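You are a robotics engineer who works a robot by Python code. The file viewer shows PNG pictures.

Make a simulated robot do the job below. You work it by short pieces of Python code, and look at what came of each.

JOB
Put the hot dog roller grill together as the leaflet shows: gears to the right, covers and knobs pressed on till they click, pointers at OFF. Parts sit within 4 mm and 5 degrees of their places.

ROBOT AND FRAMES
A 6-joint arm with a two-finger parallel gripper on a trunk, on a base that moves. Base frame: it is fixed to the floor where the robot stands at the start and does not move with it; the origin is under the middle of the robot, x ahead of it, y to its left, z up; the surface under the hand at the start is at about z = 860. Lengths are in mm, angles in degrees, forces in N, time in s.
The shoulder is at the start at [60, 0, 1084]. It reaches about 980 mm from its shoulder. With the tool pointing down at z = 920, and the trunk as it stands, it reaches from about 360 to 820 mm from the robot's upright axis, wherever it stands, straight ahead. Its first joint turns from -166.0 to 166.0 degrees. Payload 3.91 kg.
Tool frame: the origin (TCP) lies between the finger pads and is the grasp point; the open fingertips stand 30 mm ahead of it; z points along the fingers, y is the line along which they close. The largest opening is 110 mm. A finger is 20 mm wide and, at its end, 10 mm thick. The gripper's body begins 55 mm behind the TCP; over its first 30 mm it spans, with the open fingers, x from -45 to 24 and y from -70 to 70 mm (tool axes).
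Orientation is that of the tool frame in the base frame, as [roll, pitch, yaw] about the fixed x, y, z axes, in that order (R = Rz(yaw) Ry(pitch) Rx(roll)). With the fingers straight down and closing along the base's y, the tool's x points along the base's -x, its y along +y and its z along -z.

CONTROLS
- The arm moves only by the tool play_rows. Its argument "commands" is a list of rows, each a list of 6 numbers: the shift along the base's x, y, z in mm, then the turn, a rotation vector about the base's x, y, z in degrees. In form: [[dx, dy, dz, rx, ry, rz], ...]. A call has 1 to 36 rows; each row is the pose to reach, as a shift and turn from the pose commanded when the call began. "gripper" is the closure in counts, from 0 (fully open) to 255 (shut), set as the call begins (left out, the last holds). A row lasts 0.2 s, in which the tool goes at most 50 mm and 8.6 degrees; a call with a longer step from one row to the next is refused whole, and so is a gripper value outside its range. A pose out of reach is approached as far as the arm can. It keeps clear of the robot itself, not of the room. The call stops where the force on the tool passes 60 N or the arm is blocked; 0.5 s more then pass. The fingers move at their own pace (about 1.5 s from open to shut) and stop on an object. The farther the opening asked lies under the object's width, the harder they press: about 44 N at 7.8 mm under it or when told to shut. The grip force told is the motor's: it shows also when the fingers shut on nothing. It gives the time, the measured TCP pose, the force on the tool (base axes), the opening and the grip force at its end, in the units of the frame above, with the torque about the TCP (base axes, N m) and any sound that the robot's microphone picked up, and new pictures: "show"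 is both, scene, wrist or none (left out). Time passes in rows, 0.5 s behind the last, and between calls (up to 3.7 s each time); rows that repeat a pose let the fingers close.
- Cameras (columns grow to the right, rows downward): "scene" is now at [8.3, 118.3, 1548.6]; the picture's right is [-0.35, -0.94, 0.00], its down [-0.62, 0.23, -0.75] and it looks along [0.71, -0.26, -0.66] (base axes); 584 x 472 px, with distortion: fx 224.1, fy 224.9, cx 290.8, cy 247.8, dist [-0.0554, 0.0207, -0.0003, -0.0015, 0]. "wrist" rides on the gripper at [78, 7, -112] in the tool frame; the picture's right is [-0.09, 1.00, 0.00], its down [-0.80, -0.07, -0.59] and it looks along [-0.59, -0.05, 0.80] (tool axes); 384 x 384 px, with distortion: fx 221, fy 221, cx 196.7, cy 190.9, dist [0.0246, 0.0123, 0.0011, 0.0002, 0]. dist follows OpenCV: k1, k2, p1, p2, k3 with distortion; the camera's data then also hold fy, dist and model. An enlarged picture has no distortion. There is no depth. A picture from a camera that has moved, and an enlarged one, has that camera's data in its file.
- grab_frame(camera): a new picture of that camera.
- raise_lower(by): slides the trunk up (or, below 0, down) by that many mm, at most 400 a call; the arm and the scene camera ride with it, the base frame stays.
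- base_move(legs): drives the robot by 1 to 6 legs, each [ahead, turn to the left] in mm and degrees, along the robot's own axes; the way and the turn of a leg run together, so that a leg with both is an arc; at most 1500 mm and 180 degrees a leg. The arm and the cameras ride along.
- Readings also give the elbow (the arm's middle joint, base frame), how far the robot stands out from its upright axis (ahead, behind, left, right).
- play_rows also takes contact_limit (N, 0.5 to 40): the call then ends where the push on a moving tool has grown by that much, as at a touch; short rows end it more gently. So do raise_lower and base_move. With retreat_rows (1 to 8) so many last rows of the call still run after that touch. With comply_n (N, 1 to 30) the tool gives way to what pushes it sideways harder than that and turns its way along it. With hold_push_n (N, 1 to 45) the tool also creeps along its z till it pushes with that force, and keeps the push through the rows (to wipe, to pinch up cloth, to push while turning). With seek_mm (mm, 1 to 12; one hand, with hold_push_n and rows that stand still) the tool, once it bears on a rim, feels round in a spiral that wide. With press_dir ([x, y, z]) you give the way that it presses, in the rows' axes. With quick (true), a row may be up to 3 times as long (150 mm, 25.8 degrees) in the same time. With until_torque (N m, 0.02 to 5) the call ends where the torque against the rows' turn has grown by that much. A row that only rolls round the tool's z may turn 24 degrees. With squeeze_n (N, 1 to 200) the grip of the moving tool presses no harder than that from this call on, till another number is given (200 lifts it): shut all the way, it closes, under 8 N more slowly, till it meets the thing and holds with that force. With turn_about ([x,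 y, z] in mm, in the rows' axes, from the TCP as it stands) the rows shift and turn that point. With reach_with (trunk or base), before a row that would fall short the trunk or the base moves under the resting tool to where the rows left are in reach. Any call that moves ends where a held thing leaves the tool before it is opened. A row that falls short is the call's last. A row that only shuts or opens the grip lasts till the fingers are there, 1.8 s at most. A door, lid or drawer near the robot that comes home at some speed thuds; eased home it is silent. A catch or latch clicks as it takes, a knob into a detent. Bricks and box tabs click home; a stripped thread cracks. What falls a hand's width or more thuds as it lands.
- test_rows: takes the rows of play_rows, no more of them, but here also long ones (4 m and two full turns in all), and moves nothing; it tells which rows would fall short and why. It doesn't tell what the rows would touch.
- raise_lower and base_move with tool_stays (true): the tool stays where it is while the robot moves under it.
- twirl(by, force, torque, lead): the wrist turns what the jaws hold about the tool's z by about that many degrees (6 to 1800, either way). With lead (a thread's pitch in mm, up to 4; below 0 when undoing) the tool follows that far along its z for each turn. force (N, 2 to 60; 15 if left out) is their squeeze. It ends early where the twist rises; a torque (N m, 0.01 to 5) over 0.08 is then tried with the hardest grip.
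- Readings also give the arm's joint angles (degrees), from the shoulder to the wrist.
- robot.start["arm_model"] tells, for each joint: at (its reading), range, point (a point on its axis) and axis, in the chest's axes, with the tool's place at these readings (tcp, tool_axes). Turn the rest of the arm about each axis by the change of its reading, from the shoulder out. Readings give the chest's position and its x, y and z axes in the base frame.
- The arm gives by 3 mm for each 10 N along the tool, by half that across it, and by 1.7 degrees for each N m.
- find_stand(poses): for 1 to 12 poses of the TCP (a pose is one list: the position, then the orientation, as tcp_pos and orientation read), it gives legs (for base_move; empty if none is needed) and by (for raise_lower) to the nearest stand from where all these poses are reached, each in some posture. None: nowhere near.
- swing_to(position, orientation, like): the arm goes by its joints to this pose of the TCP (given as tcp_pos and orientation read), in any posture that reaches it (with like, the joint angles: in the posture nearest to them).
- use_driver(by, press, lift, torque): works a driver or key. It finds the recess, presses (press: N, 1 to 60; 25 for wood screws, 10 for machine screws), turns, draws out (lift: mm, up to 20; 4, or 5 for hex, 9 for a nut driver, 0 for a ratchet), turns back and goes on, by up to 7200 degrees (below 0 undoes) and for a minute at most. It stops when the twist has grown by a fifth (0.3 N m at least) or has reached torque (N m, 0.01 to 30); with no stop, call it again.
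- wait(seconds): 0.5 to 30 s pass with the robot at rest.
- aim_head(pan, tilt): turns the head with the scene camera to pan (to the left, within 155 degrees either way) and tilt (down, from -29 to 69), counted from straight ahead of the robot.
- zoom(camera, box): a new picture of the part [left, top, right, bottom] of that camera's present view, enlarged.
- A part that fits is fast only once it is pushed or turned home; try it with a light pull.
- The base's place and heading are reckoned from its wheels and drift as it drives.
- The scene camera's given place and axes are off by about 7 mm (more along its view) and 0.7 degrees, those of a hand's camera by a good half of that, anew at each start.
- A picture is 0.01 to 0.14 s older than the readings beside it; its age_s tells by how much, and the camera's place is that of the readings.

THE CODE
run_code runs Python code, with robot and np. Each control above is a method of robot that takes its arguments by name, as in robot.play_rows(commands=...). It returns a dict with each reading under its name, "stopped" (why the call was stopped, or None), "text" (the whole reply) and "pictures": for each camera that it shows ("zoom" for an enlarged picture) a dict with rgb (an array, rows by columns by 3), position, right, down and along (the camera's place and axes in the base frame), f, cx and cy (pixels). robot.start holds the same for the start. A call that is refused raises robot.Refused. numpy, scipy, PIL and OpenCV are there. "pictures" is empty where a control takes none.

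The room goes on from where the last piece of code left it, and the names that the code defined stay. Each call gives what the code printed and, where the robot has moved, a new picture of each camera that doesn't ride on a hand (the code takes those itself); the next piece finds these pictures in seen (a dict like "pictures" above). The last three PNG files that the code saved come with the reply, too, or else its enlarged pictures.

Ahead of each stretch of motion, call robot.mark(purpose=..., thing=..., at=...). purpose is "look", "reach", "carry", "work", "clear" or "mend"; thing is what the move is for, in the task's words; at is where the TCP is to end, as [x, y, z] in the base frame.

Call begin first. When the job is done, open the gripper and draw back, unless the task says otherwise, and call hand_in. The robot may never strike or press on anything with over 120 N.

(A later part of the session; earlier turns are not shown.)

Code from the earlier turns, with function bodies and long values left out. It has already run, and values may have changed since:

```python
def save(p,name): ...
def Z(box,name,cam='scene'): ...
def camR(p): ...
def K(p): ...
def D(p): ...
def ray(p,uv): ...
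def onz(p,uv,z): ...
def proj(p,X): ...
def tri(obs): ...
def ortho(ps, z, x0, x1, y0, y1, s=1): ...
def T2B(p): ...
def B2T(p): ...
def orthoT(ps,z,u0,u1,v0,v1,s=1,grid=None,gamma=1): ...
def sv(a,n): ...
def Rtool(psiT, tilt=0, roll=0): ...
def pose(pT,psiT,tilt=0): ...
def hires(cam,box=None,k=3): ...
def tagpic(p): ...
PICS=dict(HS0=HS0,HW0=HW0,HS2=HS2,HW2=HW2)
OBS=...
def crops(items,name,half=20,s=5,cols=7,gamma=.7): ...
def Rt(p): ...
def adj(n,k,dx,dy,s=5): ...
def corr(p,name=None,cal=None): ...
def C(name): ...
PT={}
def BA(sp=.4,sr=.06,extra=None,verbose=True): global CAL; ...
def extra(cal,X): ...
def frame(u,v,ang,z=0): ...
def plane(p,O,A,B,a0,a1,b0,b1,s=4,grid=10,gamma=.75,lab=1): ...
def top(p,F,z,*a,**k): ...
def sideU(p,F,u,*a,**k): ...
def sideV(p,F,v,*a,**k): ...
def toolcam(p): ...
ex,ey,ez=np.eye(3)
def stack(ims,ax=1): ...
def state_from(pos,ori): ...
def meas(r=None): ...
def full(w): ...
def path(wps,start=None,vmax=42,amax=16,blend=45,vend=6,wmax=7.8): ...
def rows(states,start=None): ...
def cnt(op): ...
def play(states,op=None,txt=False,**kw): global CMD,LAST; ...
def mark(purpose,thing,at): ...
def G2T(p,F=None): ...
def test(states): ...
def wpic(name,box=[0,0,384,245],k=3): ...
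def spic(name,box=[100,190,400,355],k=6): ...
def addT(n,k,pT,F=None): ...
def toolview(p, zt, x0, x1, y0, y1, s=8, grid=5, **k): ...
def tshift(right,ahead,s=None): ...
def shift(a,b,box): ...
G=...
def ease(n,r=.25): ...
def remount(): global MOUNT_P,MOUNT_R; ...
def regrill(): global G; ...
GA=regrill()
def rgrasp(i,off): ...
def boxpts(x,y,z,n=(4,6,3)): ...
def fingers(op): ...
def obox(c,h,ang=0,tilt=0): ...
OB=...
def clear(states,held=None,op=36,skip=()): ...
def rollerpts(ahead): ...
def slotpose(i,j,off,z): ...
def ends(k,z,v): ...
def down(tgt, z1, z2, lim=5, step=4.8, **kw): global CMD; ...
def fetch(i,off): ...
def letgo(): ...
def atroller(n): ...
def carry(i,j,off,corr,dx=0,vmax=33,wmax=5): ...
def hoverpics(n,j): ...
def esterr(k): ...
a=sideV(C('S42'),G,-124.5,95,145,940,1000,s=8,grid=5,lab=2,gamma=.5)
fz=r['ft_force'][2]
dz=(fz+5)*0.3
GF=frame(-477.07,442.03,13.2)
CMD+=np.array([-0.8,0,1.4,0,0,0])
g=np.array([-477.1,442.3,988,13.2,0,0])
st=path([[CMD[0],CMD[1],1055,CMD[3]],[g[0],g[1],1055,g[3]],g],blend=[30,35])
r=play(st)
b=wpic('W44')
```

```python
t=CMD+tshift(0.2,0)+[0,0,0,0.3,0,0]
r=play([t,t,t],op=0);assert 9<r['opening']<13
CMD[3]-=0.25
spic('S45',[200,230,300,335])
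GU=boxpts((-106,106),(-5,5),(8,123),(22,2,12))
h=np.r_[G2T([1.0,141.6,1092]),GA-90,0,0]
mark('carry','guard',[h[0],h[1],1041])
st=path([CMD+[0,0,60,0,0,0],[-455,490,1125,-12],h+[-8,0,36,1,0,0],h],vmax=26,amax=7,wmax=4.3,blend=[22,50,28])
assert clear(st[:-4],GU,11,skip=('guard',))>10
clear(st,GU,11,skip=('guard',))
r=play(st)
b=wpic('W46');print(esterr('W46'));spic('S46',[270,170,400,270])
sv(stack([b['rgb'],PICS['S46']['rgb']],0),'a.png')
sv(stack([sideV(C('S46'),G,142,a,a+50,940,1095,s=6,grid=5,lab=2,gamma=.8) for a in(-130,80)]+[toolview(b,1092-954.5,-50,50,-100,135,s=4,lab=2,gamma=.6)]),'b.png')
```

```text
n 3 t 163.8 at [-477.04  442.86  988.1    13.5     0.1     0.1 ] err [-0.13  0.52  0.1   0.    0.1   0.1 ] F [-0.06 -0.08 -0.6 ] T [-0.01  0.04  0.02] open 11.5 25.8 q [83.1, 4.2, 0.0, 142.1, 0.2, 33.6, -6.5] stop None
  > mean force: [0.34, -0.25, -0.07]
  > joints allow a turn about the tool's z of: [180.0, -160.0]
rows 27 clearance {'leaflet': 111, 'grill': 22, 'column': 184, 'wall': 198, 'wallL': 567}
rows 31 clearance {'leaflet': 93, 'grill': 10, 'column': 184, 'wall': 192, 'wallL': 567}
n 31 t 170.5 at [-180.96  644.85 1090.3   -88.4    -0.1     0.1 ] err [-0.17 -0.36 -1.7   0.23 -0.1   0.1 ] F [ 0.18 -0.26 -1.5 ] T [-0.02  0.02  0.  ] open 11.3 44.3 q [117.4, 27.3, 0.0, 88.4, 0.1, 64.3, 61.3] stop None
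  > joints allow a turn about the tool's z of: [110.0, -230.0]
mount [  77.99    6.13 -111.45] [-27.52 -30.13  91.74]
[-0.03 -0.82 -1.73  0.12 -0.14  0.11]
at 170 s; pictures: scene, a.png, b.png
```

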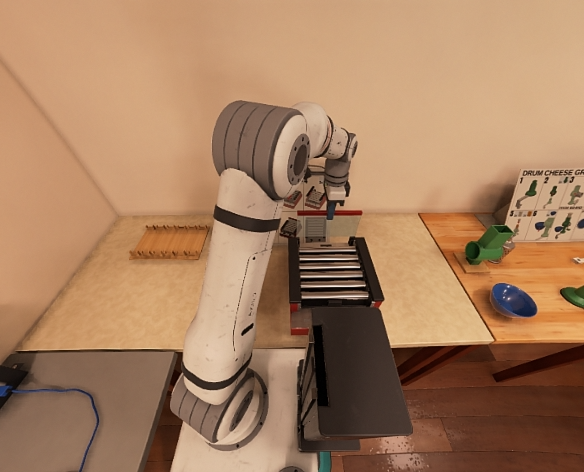

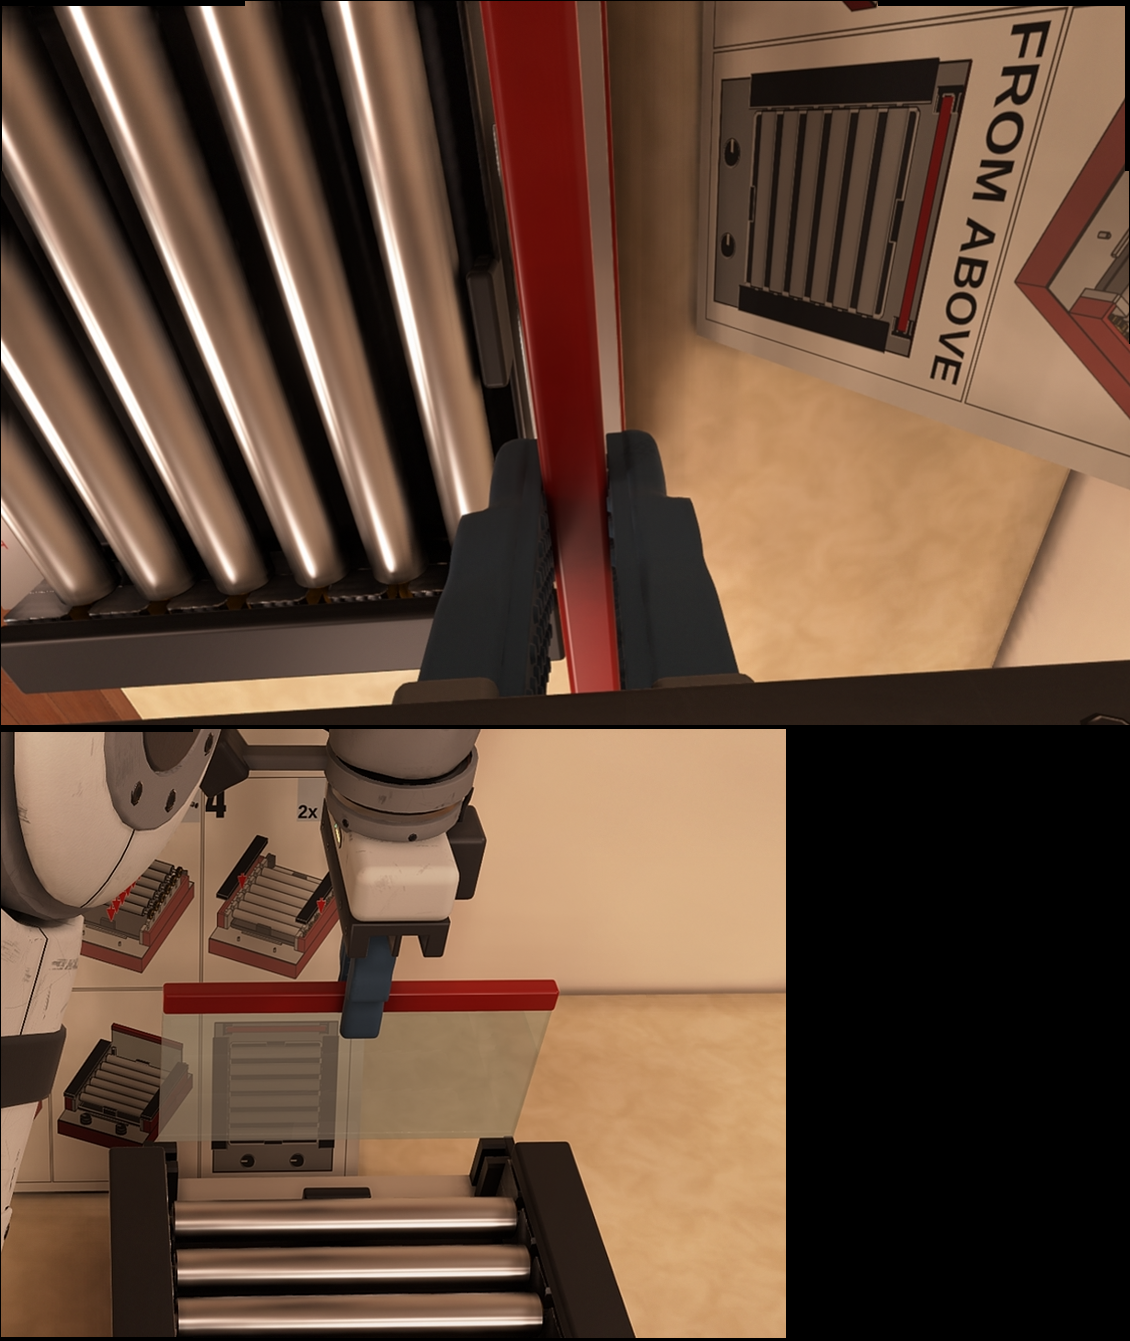

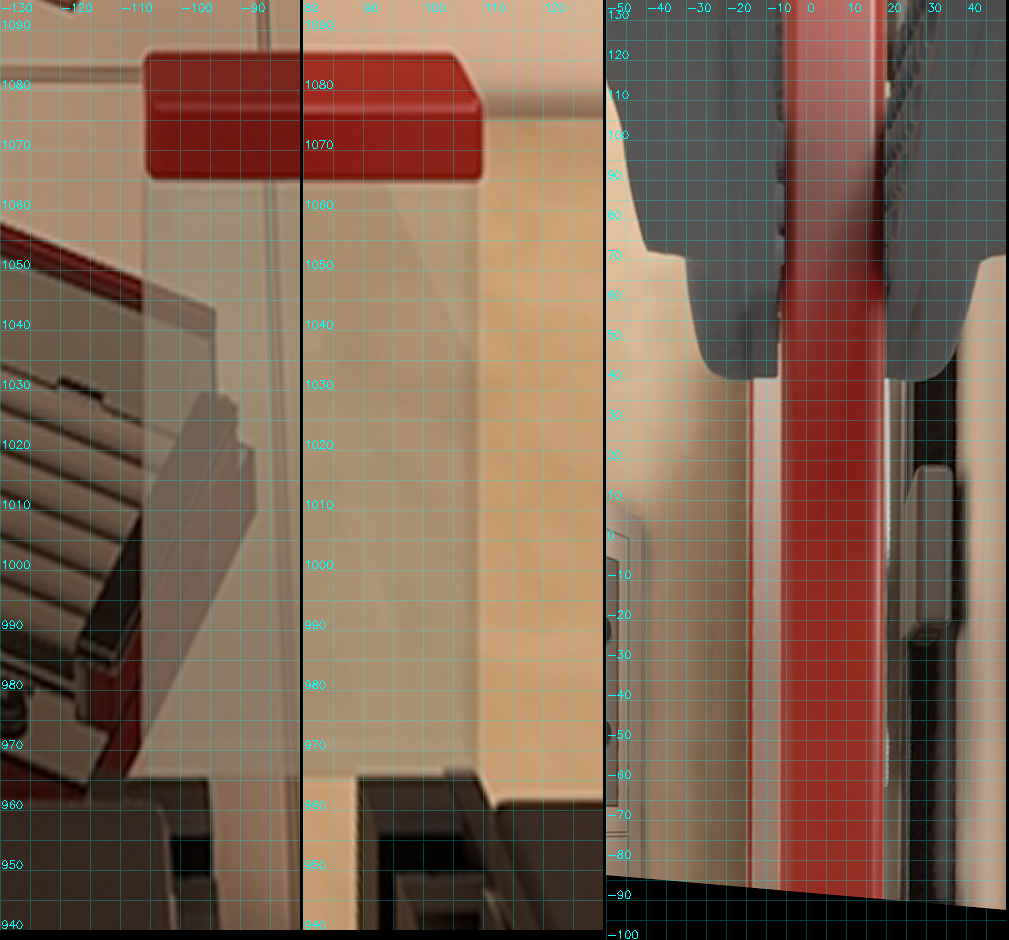

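```python
r=down(CMD+[-0.9,0.4,0,-0.1,0,0],1087,1041,lim=5,step=3.6)
spic('S47',[270,180,400,280]);b=wpic('W47',k=2);print(esterr('W47'))
sv(stack([PICS['S47']['rgb']]+[sideV(C('S47'),G,142,a,a+50,910,1045,s=6,grid=5,lab=2,gamma=.8) for a in(-130,80)]),'a.png')
```

```text
n 15 t 173.8 at [-182.27  645.6  1041.6   -88.4    -0.1     0.  ] err [-0.59 -0.01  0.6   0.33 -0.1   0.  ] F [ 0.36  0.48 -1.1 ] T [ 0.01 -0.01  0.  ] open 11.3 44.2 q [117.3, 30.1, 0.0, 92.1, 0.1, 57.8, 61.4] stop None
  > joints allow a turn about the tool's z of: [110.0, -230.0]
mount [  77.35    6.57 -110.07] [-27.59 -30.15  91.64]
[-0.06 -0.18 -0.07  0.27 -0.1   0.01]
at 174 s; pictures: scene, a.png
```

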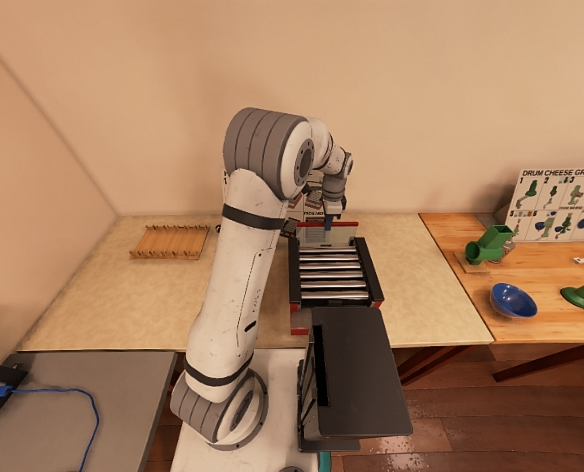

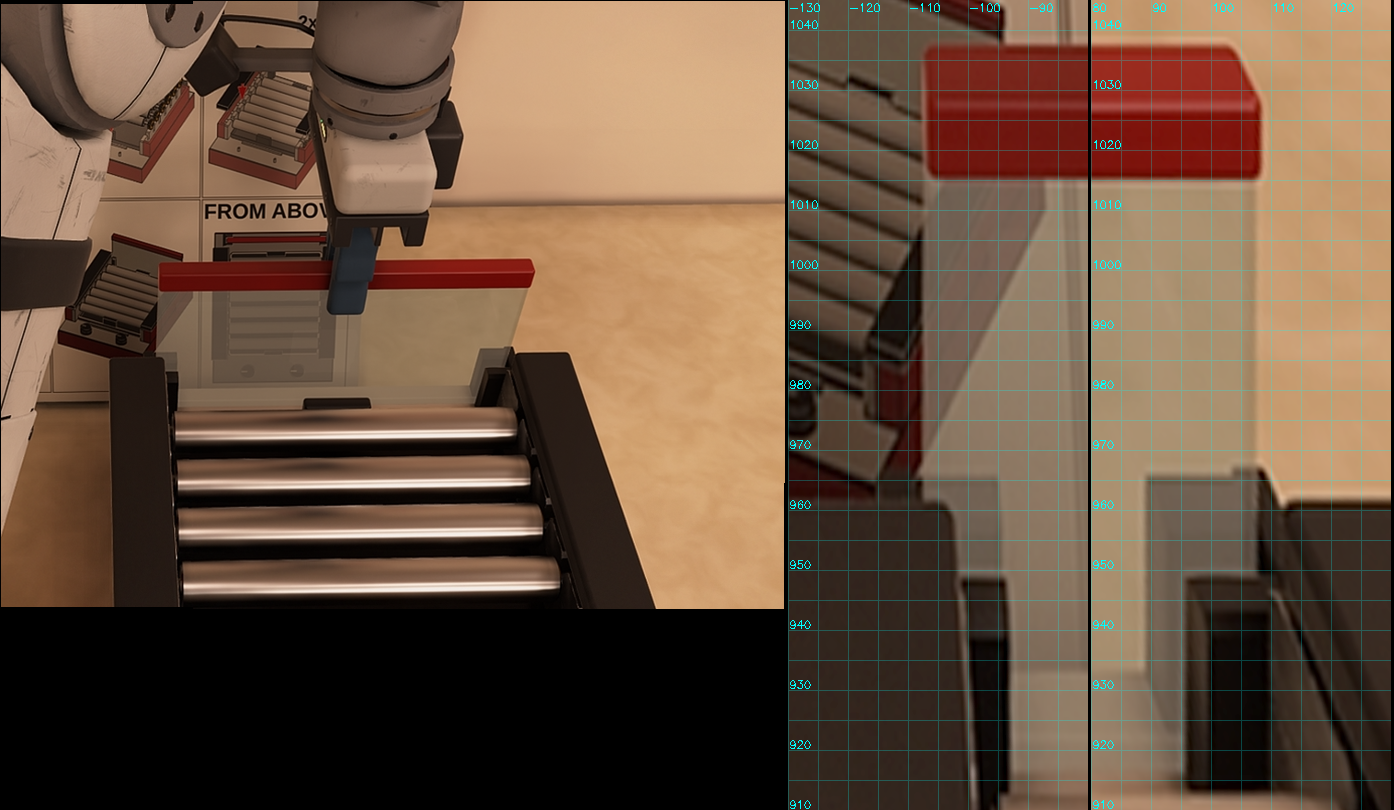

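```python
r=play([CMD+[0.2,0,-1.3,0,0,0],CMD+[0.3,0,-2.5,0,0,0]])
OBS['shaftL']['W31']=(343.5,352.5);OBS['shaftL']['W32']=(299.5,397);OBS['O1']['W31']=(315,198.5);OBS['O1']['W32']=(259.5,215)
crops([(n+k,PICS[k],OBS[n][k]) for n in('shaftL','O1') for k in('W31','W32')],'c.png',cols=4)
remount();BA(sp=.6,sr=.12,extra=extra,verbose=False)
for n in('shaftL','shaftR','O1','O2','k1in','k1out','k2in','k2out','lfBL','lfTL','LFL','RFR'): print(n,PT[n])
for k in('k1','k2'): d=PT[k+'out']-PT[k+'in'];print(k,np.degrees(np.arctan2(d[1],d[0])))
sv(stack([stack([top(C(k),frame(*c,0),882.2,-22,22,-26,22,s=9,grid=5,gamma=.55) for k in ks]) for c,ks in [((-586,597),('W5','HS2','HS0')),((-620.5,785),('W13','HS2','HW2'))]],0),'a.png')
```

```text
n 2 t 174.7 at [-181.08  645.19 1039.3   -88.4    -0.      0.4 ] err [ 0.31 -0.42  0.8   0.33 -0.    0.4 ] F [0.08 0.44 1.2 ] T [0.13 0.   0.03] open 11.3 43.8 q [117.4, 30.1, 0.0, 92.3, 0.1, 57.4, 61.3] stop None
  > joints allow a turn about the tool's z of: [110.0, -230.0]
[  78.46    6.89 -111.39]
w [-0.59 -0.81 14.75  0.22  0.11 -0.08] [0.51 0.51 1.02 0.12 0.13 0.1 ]
s [-4.18  1.25 -7.64 -0.    0.04 -0.24] [2.04 2.16 1.59 0.2  0.2  0.19]
b [-0.23 -3.86  0.6 ] [1.26 1.48 0.13] cost 34.207023847212014 149
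HS0 [-0.3   0.42  0.11  0.   -0.   -0.  ]
HS2 [ 0.08 -0.32 -0.12 -0.01  0.02  0.02]
HW0 [ 0.07 -0.12  0.32  0.02 -0.07  0.  ]
HW2 [-0.19 -0.18 -0.17 -0.09  0.03  0.03]
W10 [-0.24 -0.2  -0.01 -0.02  0.02  0.04]
W11 [ 0.    0.05  0.14 -0.01 -0.01  0.01]
W12 [ 0.04  0.14 -0.19  0.04  0.   -0.06]
W13 [-0.52  0.21 -0.2   0.04  0.04 -0.04]
W3 [-0.41  0.06  0.07 -0.02  0.03 -0.  ]
W31 [ 0.74  0.46 -0.19  0.06 -0.1  -0.02]
W32 [-0.29 -0.67  0.08 -0.06  0.03  0.03]
W4 [ 0.5   0.43 -0.05  0.03 -0.03  0.03]
W5 [0.04 0.14 0.12 0.03 0.02 0.04]
W9 [ 0.38 -0.39  0.08 -0.06 -0.08 -0.01]
shaftL [-229.41  349.45  929.88]
shaftR [-119.48  352.16  930.16]
O1 [-265.06  348.5   919.21]
O2 [-155.27  351.29  919.11]
k1in [-586.21  597.09  882.09]
k1out [-574.09  586.39  882.38]
k2in [-621.32  786.45  881.42]
k2out [-627.04  771.6   881.82]
lfBL [-566.48  688.89  865.81]
lfTL [-571.03  839.73 1123.84]
LFL [-307.5   375.72  967.01]
RFR [-42.33 382.46 966.92]
k1 -41.44859396944
k2 -111.05267602834198
at 175 s; pictures: scene, c.png, a.png
```

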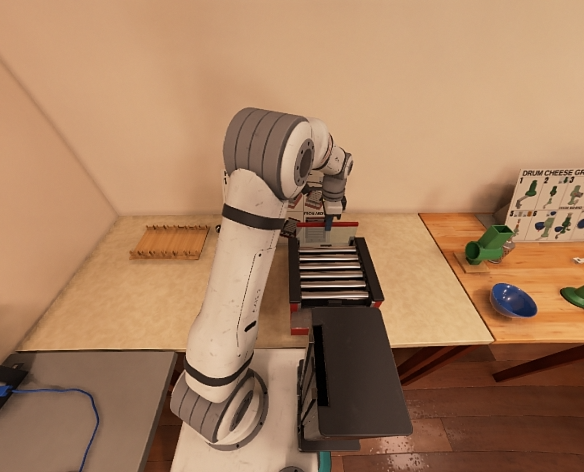

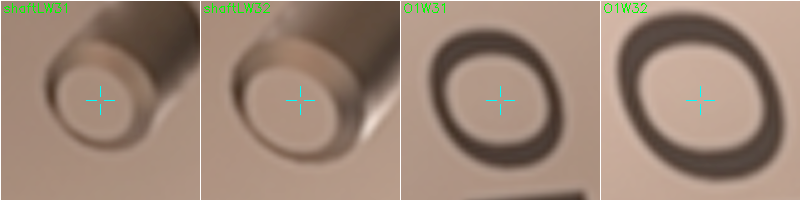

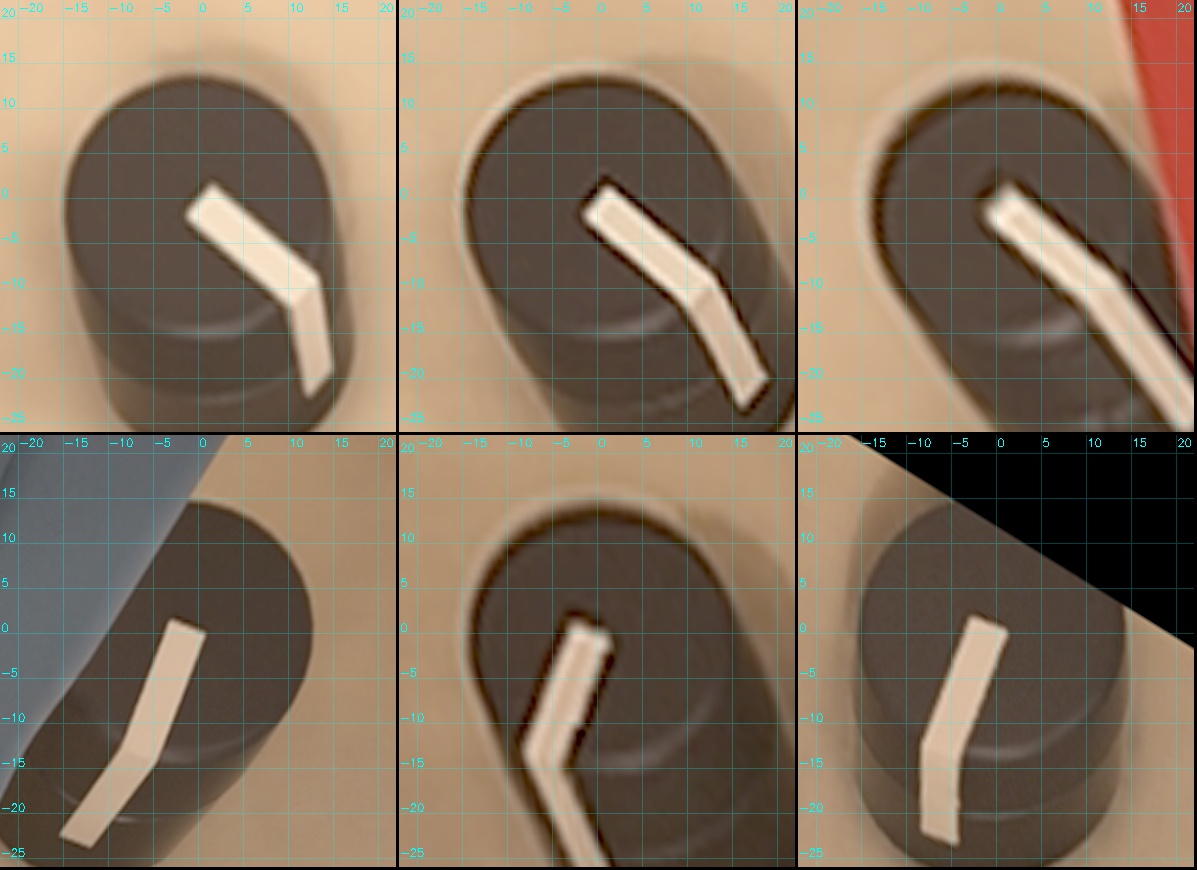

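```python
for a in [('shaftL','W31',-5,3),('shaftL','W32',-9,7),('O1','W31',-3,-1),('O1','W32',0,-4)]: adj(*a)
mark('clear','guard',CMD+[0,0,45,0,0,0])
r=play([CMD],op=44)
OB['guard']=obox(G2T([0,142,975]),[107,6,56],1.37);OB['stand']=obox([-477,442,875],[20,60,16],13.2)
k1=np.array([-586.2,597.0,896,48.5,0,0])
mark('reach','knob',k1)
st=path([[CMD[0],CMD[1],1092,CMD[3]],[-330,630,1088,-38],[k1[0],k1[1],985,45],k1],blend=[22,60,50])
assert clear(st[:-1],None,44,skip=('guard',))>10
r=play(st)
b=wpic('W48');print(esterr('W48'));sv(stack([toolview(b,14.2,-35,35,-45,35,s=9,lab=1,gamma=.55),spic('S48',[270,195,400,320])['rgb']]),'a.png')
```

```text
n 1 t 176.0 at [-180.7   645.03 1039.1   -88.4    -0.      0.4 ] err [ 0.69 -0.58  0.6   0.33 -0.    0.4 ] F [-0.24 -0.32 -0.3 ] T [-0.   -0.02  0.02] open 44.4 0.0 q [117.4, 30.1, 0.0, 92.3, 0.1, 57.3, 61.2] stop None
  > mean force: [0.22, -0.2, -0.18]
  > joints allow a turn about the tool's z of: [110.0, -230.0]
rows 22 clearance {'leaflet': 59, 'grill': 30, 'column': 300, 'wall': 185, 'wallL': 449, 'stand': 103}
n 23 t 181.0 at [-585.71  596.75  895.1    48.5     0.2     0.1 ] err [ 0.49 -0.25 -0.9   0.    0.2   0.1 ] F [ 0.3 -0.1 -0.2] T [0.03 0.02 0.  ] open 44.4 0.0 q [72.4, 33.7, 0.0, 114.8, 0.1, 31.4, -30.8] stop None
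  > joints allow a turn about the tool's z of: [200.0, -140.0]
mount [  77.62    7.5  -112.16] [-27.45 -30.21  91.52]
[ 0.14 -0.12 -0.55 -0.02  0.17  0.03]
at 181 s; pictures: scene, a.png
```

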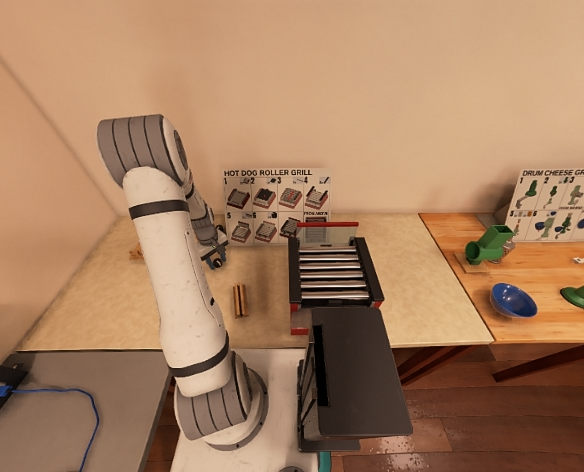

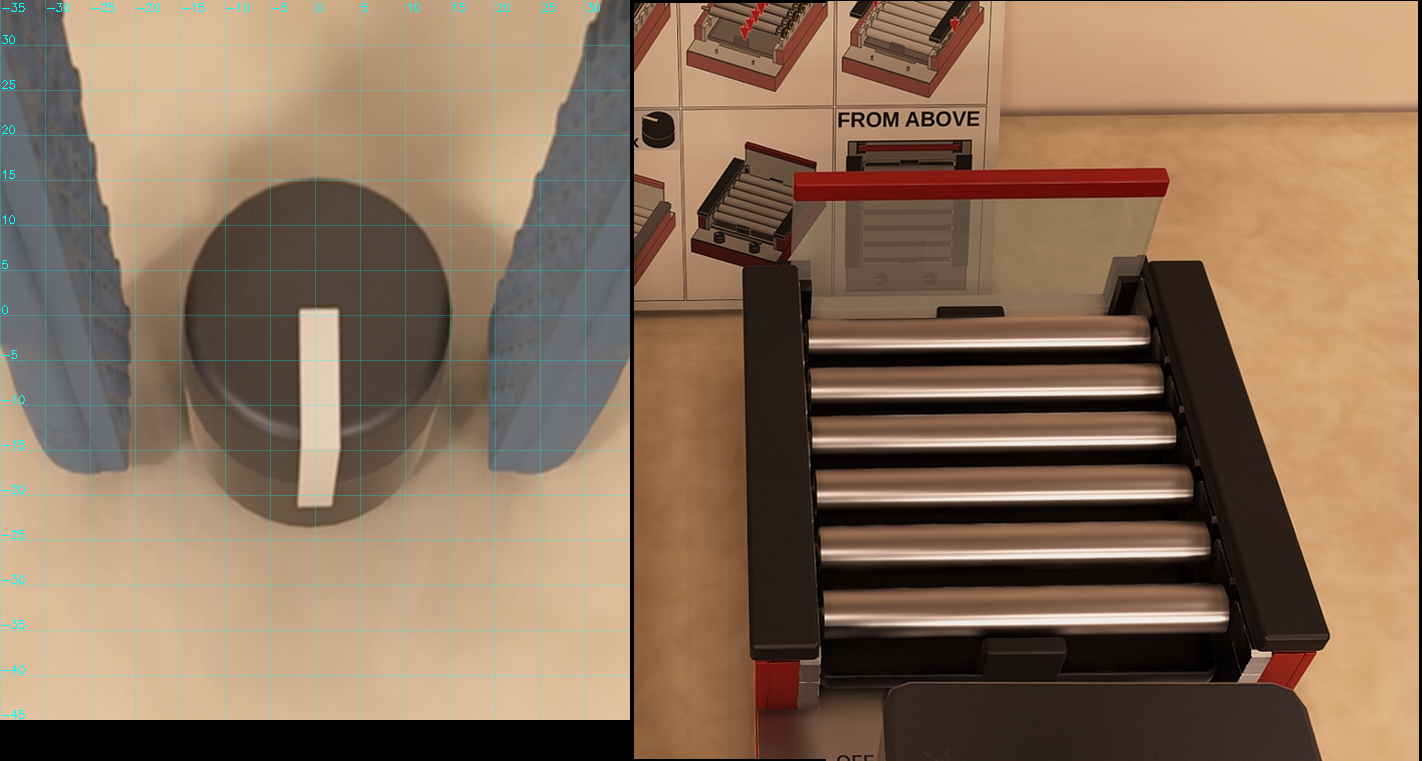

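```python
r=play([CMD],op=0);assert 27<r['opening']<32
KN=boxpts((-15,15),(-15,15),(14,37),(3,3,2))
h=np.array([-119.2,352.2,977,GA-90-0.4,0,0])
mark('carry','knob',[h[0],h[1],955.5])
st=path([CMD+[0,0,60,0,0,0],[-440,480,1035,-5],[h[0]-10,h[1]+3,1035,-86],h],vmax=36,amax=11,wmax=6.5,blend=[35,80,38])
assert clear(st,KN,30)>-1;clear(st[:-4],KN,30);test(st)
r=play(st)
b=wpic('W49',k=4);print(esterr('W49'));save(b,'a.png')
sv(stack([toolview(b,13.7,-30,30,-45,30,s=9,lab=1,gamma=.55),toolview(b,977+esterr('W49')[2]-919.1,-45,35,-80,55,s=8,lab=1,gamma=.8)]),'b.png')
```

```text
n 1 t 182.1 at [-585.65  597.33  895.1    48.5     0.2     0.1 ] err [ 0.55  0.33 -0.9   0.    0.2   0.1 ] F [0.  1.  0.1] T [ 0.   -0.03  0.  ] open 30.7 44.1 q [72.4, 33.8, 0.0, 114.7, 0.1, 31.5, -30.8] stop None
  > mean force: [0.08, -0.01, -0.03]
  > joints allow a turn about the tool's z of: [200.0, -140.0]
rows 27 clearance {'leaflet': 65, 'guard': 163, 'grill': -3, 'column': 47, 'wall': 223, 'wallL': 449, 'stand': 72}
Traceback (most recent call last):
  File "code70", line 7, in <module>
    assert clear(st,KN,30)>-1;clear(st[:-4],KN,30);test(st)
           ^^^^^^^^^^^^^^^^^^
AssertionError
at 182 s; pictures: scene
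```

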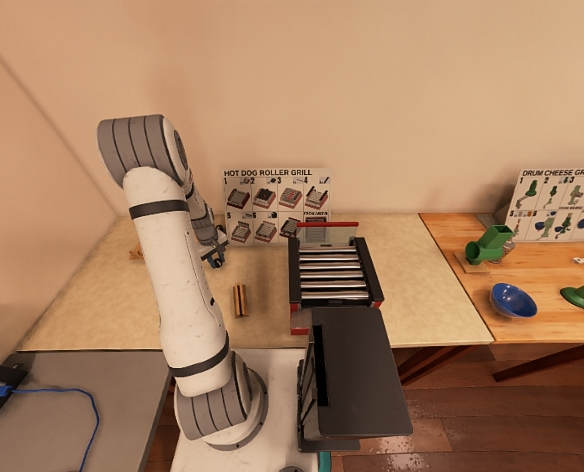

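```python
OB['grill']=obox(G2T([0,0,911]),[103,114,52],1.37);OB['sideL']=obox(G2T([-120,0,920]),[17,125,61],1.37);OB['sideR']=obox(G2T([120,0,920]),[17,125,61],1.37)
assert clear(st,KN,30)>8;test(st)
r=play(st)
b=wpic('W49',k=4);print(esterr('W49'));save(b,'a.png')
sv(stack([toolview(b,13.7,-30,30,-45,30,s=9,lab=1,gamma=.55),toolview(b,977+esterr('W49')[2]-919.1,-45,35,-80,55,s=8,lab=1,gamma=.8)]),'b.png')
```

```text
rows 27 clearance {'leaflet': 65, 'guard': 163, 'grill': 13, 'column': 47, 'wall': 223, 'wallL': 449, 'stand': 72, 'sideL': 17, 'sideR': 35}
every row is in reach
n 27 t 188.0 at [-119.94  352.45  976.5   -88.6    -0.1    -0.  ] err [-0.74  0.25 -0.5   0.43 -0.1  -0.  ] F [-0.16  0.12 -0.2 ] T [ 0.01  0.02 -0.01] open 30.7 43.2 q [146.7, 14.9, 0.0, 129.7, 0.1, 35.4, 32.0] stop None
  > joints allow a turn about the tool's z of: [140.0, -200.0]
mount [  77.91    7.24 -111.26] [-27.82 -30.18  91.52]
[-0.33  0.53 -0.47  0.43 -0.03  0.05]
at 188 s; pictures: scene, a.png, b.png
```

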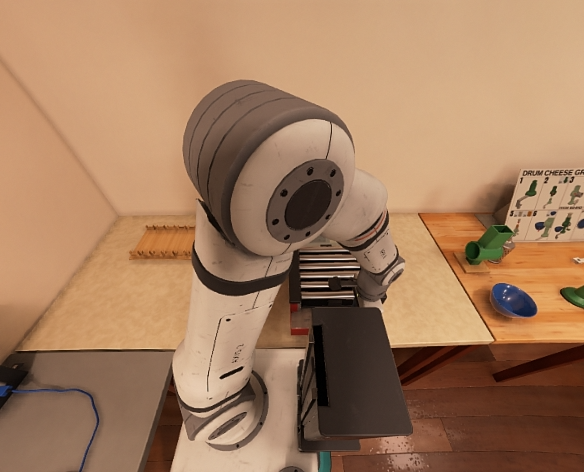

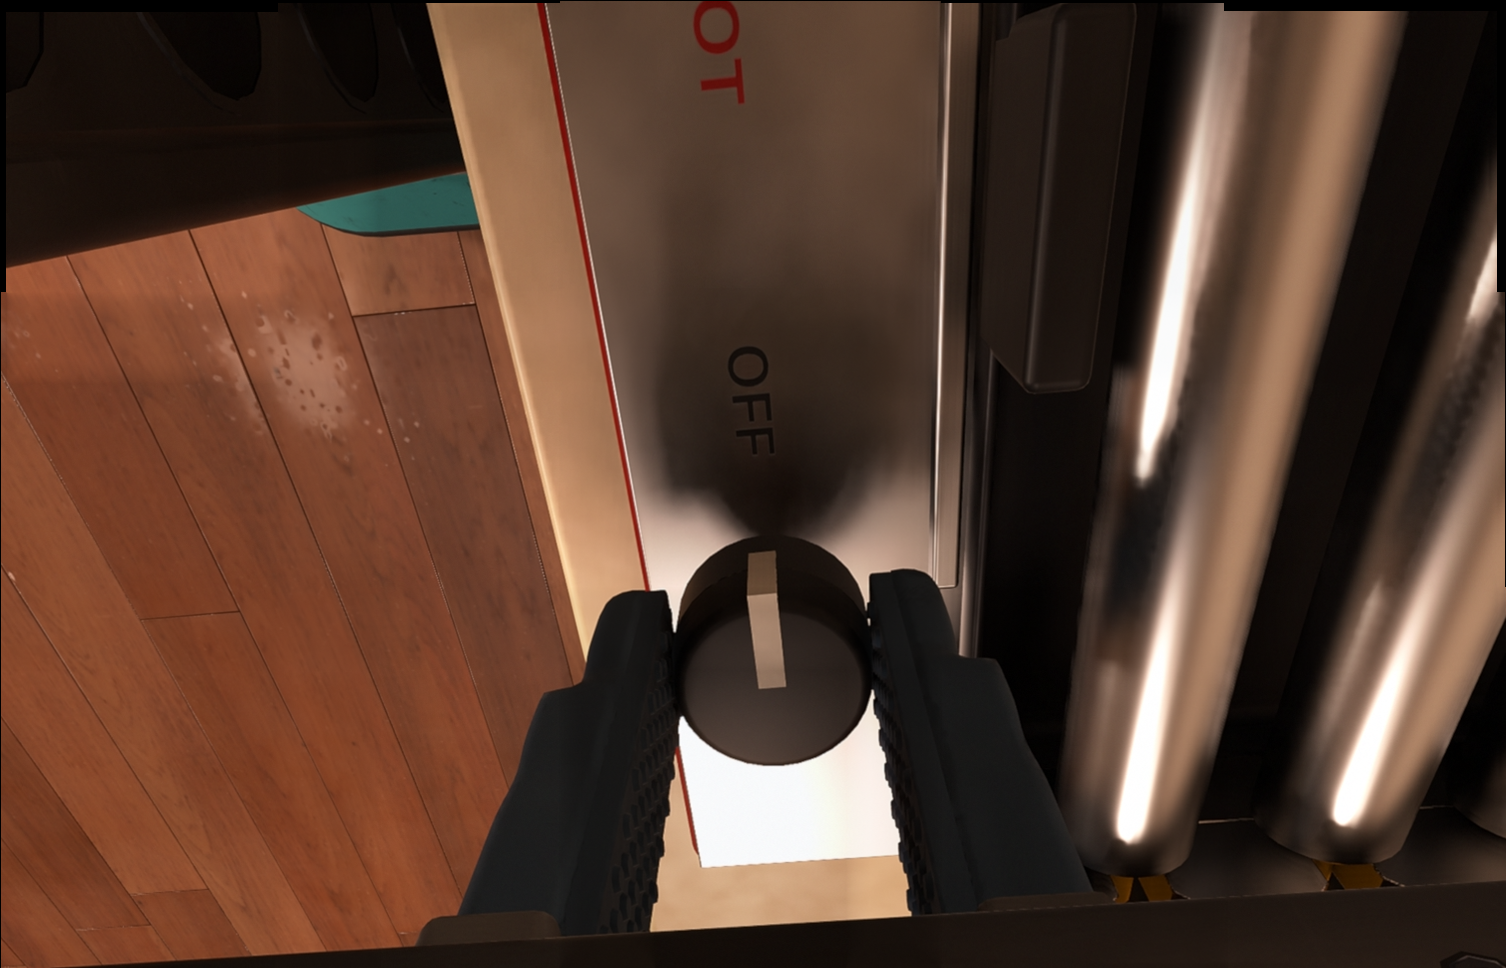

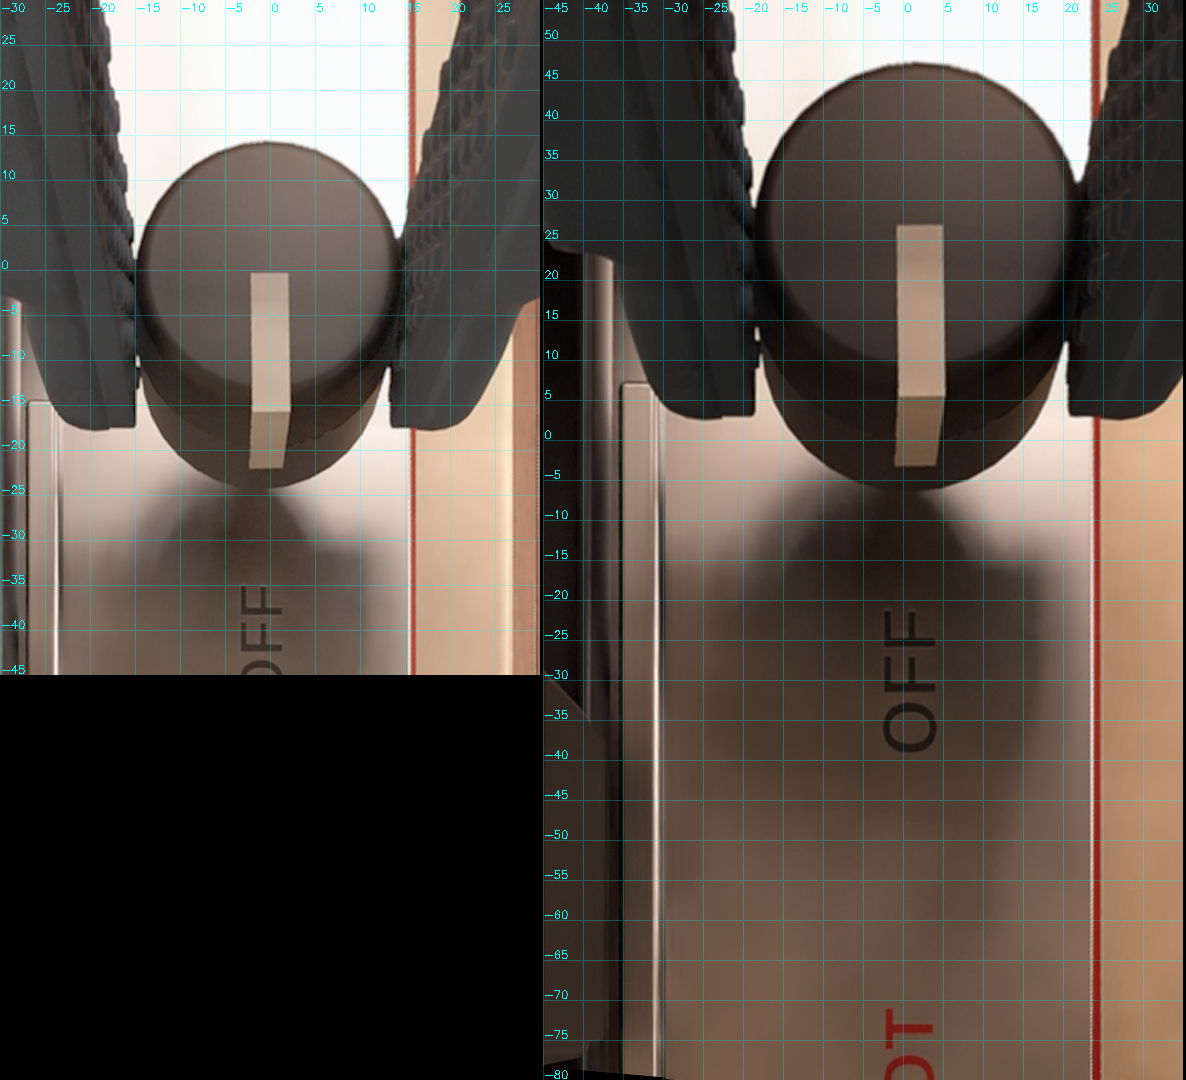

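```python
t=CMD+tshift(0.8,0.3)
st=[]
for z in (973,969.5,967,965,963,961,959,957,955.3,954,953):
    s=t.copy();s[2]=z;st.append(s)
r=play(st,contact_limit=15)
b=wpic('W50',[90,0,300,245],k=4);print(esterr('W50'))
sv(stack([toolview(b,13.7,-30,30,-45,30,s=9,lab=1,gamma=.55),toolview(b,meas()[2]-919.1,-45,35,-60,40,s=8,lab=1,gamma=.7)]),'b.png')
```

```text
n 11 t 190.4 at [-120.08  352.93  955.2   -88.6    -0.1     0.1 ] err [-1.19  1.53  2.2   0.43 -0.1   0.1 ] F [-4.38  1.67  9.6 ] T [-0.    0.08 -0.03] open 30.7 43.8 q [146.9, 17.6, 0.0, 130.6, 0.3, 32.0, 31.7] stop None
  > joints allow a turn about the tool's z of: [140.0, -200.0]
  > heard: snap
mount [  78.11    6.06 -111.45] [-27.55 -30.21  91.55]
[-1.01  0.99  2.23  0.4  -0.1   0.06]
at 190 s; pictures: scene, b.png
```

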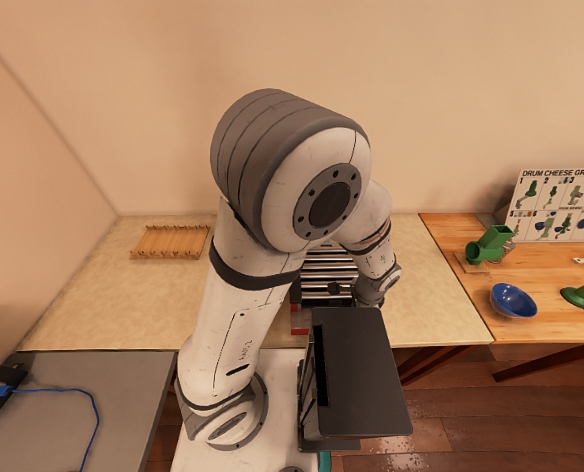

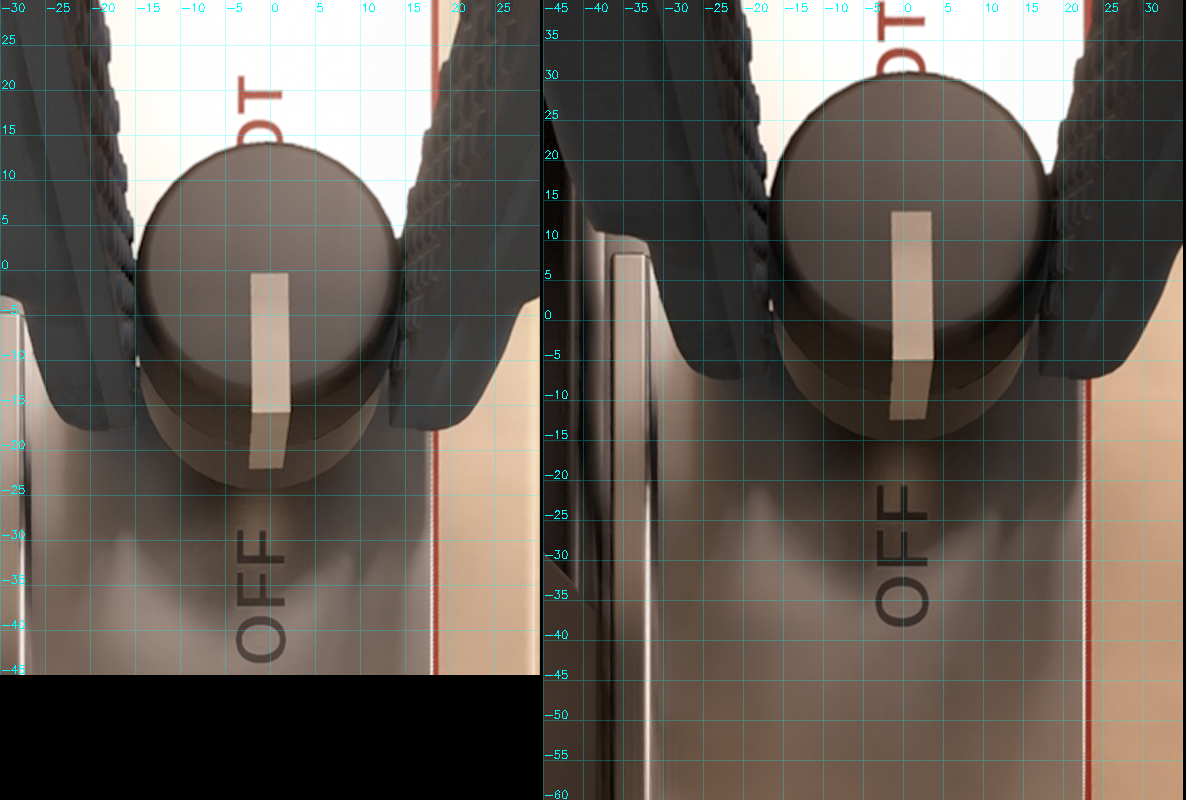

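```python
mark('work','knob',CMD)
r=play([CMD+np.array([-0.8,0.4,5.4,0,0,0])*t for t in(.4,.8,1)])
PSI2=-80;TI=12
def kpose(c,z,psi):
    s=np.array([c[0],c[1],z,psi,TI,0]);return s+tshift(0,-4.8,s)
k2=kpose([-621.3,786.2],898,PSI2)
OB['leaflet']=obox([-359,771,994],[211,151,3],1.6,59.7);OB['leafback']=obox([-361,850,990],[211,45,130],1.6)
OB['rack']=obox([-810,712,875],[141,95,16],.25)
st=path([[CMD[0],CMD[1],1035,CMD[3]],[-380,480,1035,-85,5],[-650,690,985,PSI2,TI],k2+[-8,0,50,0,0,0],k2],blend=[30,90,70,22])
clear(st[1:],None,40);test(st);print(k2)
```

```text
n 3 t 191.2 at [-120.02  353.01  955.2   -88.6    -0.2    -0.  ] err [-0.33  1.21 -3.2   0.43 -0.2  -0.  ] F [-3.68  1.27 -8.5 ] T [ 0.05 -0.06  0.03] open 30.7 44.1 q [146.8, 17.4, 0.0, 130.7, 0.3, 32.0, 31.8] stop None
  > joints allow a turn about the tool's z of: [140.0, -200.0]
  > heard: pop
rows 22 clearance {'leaflet': 20, 'guard': 133, 'grill': 5, 'column': 47, 'wall': 49, 'wallL': 336, 'stand': 97, 'sideL': 23, 'sideR': 38, 'leafback': 26, 'rack': 30}
every row is in reach
[-626.03  785.37  898.    -80.     12.      0.  ]
at 191 s; pictures: scene
```

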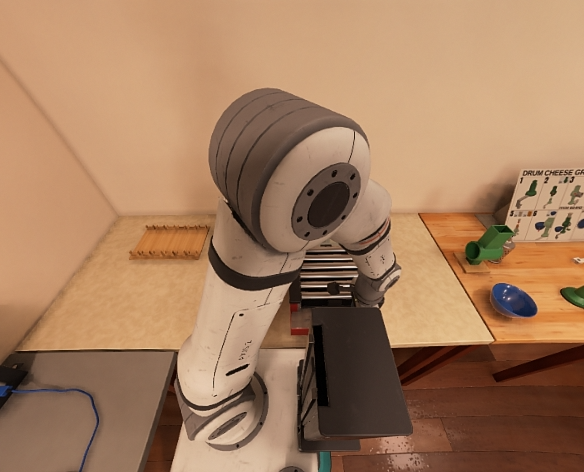

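```python
mark('mend','knob',[CMD[0],CMD[1],955.5])
t=CMD+[-0.2,0.2,0,0,0,0]
def zs(t,L):
    out=[]
    for z in L: s=np.array(t,float);s[2]=z;out.append(s)
    return out
r=play(zs(t,[962,967,970]))
r=play(zs(t,[967,964,961.5,959,957,955.3,954,953.2]),contact_limit=15)
```

```text
n 3 t 192.3 at [-119.44  351.95  970.2   -88.6    -0.1    -0.  ] err [ 0.45 -0.05  0.2   0.43 -0.1  -0.  ] F [-0.92  0.44 -0.1 ] T [ 0.01  0.04 -0.01] open 30.7 43.6 q [146.8, 15.6, 0.0, 130.1, 0.1, 34.3, 31.9] stop None
  > joints allow a turn about the tool's z of: [140.0, -200.0]
n 8 t 194.0 at [-119.76  351.19  955.7   -88.6    -0.     -0.  ] err [ 0.12 -0.81  2.5   0.43 -0.   -0.  ] F [-0.4  0.3  4.2] T [-0.03  0.01  0.01] open 30.7 44.4 q [146.8, 17.4, 0.0, 130.8, 0.1, 31.8, 32.0] stop None
  > joints allow a turn about the tool's z of: [140.0, -200.0]
  > heard: snap
at 194 s; pictures: scene
```

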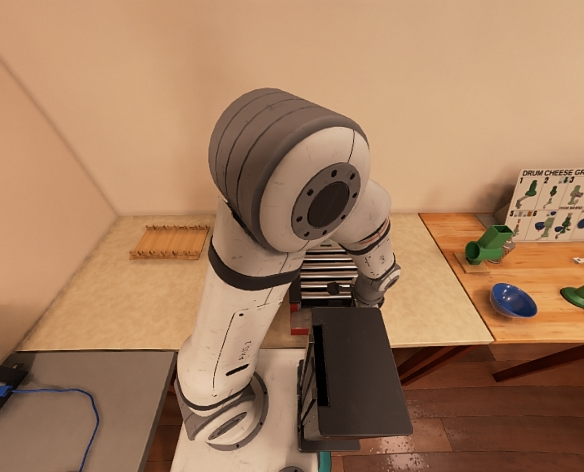

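```python
mark('work','knob',CMD)
t=CMD+[0,0,2.0,0,0,0]
r=play([t,t,t])
if 'pop' not in r['text'] and r['ft_force'][2]<-1.5:
    mark('clear','knob',CMD+[0,0,70,0,0,0])
    r=play([CMD+[0,0,-0.5,0,0,0]],op=40)
b=wpic('W51',[90,0,300,245],k=4)
sv(toolview(b,meas()[2]-919.1,-45,35,-60,45,s=8,lab=1,gamma=.7),'b.png')
```

```text
n 3 t 194.7 at [-119.68  351.13  955.7   -88.6    -0.1    -0.  ] err [ 0.2  -0.87  0.5   0.43 -0.1  -0.  ] F [-0.48 -0.14 -2.  ] T [-0.05 -0.01  0.01] open 30.7 44.5 q [146.8, 17.4, 0.0, 130.7, 0.2, 31.9, 31.9] stop None
  > mean force: [0.16, 0.08, -2.37]
  > joints allow a turn about the tool's z of: [140.0, -200.0]
n 1 t 195.7 at [-119.5   351.37  955.6   -88.6    -0.1    -0.  ] err [ 0.38 -0.63  0.9   0.43 -0.1  -0.  ] F [ 0.22 -1.04  0.  ] T [-0.05  0.01 -0.04] open 39.7 0.0 q [146.8, 17.5, 0.0, 130.7, 0.1, 31.9, 31.9] stop None
  > joints allow a turn about the tool's z of: [140.0, -200.0]
mount [  78.54    7.73 -110.86] [-27.61 -30.21  91.54]
at 196 s; pictures: scene, b.png
```

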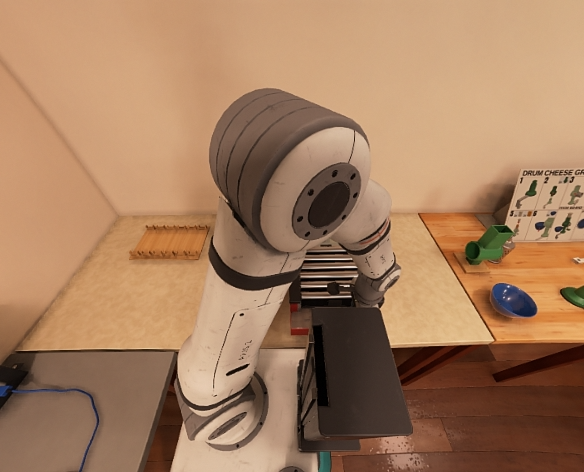

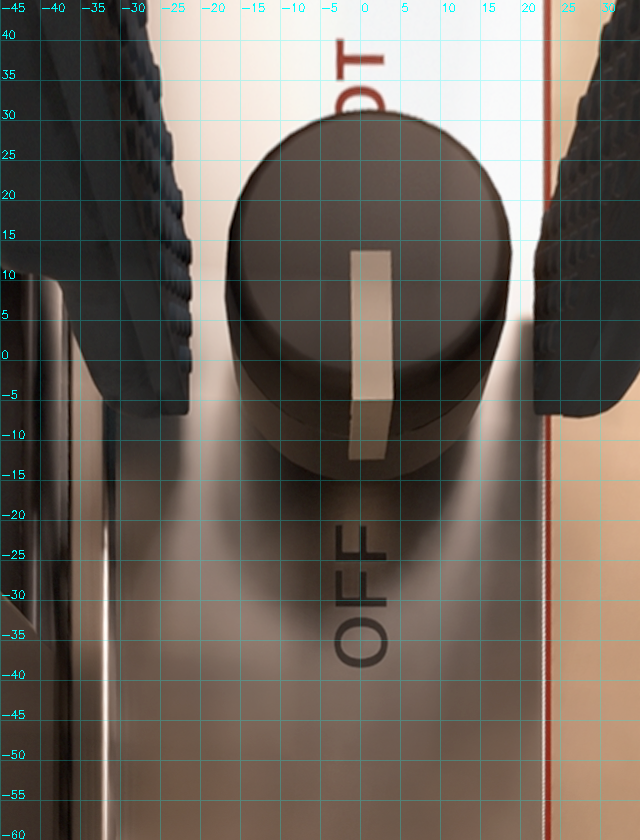

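```python
mark('reach','knob',k2)
st=path([[CMD[0],CMD[1],1035,CMD[3]],[-380,480,1035,-85,5],[-650,690,985,PSI2,TI],k2+[-8,0,50,0,0,0],k2],blend=[30,90,70,22],amax=13,vend=4)
assert clear(st,None,40,skip=('grill',))>15
r=play(st)
b=wpic('W52');print(esterr('W52'))
def levelview(p,dz,x0,x1,y0,y1,s=9,**k):
    # level plane dz under the TCP, axes (right, ahead) of the leaning tool
    st_=state_from(p['tcp'],p['ori']);a=np.radians(st_[4])
    dn=np.array([np.sin(a),0,np.cos(a)]);ah=np.array([-np.cos(a),0,np.sin(a)])
    return plane(toolcam(p),dn*dz,-ey,ah,x0,x1,y0,y1,s=s,grid=5,**k)
sv(stack([levelview(b,898+esterr('W52')[2]-881.8,-30,30,-35,35,gamma=.55),spic('S52',[160,170,260,260])['rgb']]),'a.png')
```

```text
rows 24 clearance {'leaflet': 20, 'guard': 133, 'column': 47, 'wall': 49, 'wallL': 335, 'stand': 97, 'sideL': 23, 'sideR': 37, 'leafback': 26, 'rack': 30}
n 24 t 201.0 at [-624.5   784.88  895.9   -79.6    12.2    -0.1 ] err [ 1.53 -0.49 -2.1   0.4   0.2  -0.1 ] F [-0.36 -0.48 -0.3 ] T [-0.    0.03  0.02] open 39.8 0.1 q [70.5, 55.7, 0.0, 69.2, -14.1, 58.1, 107.2] stop None
  > joints allow a turn about the tool's z of: [60.0, -280.0]
mount [  78.01    7.33 -112.95] [-27.55 -30.18  91.55]
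[ 1.54 -0.35 -1.3   0.37  0.19 -0.12]
at 201 s; pictures: scene, a.png
```

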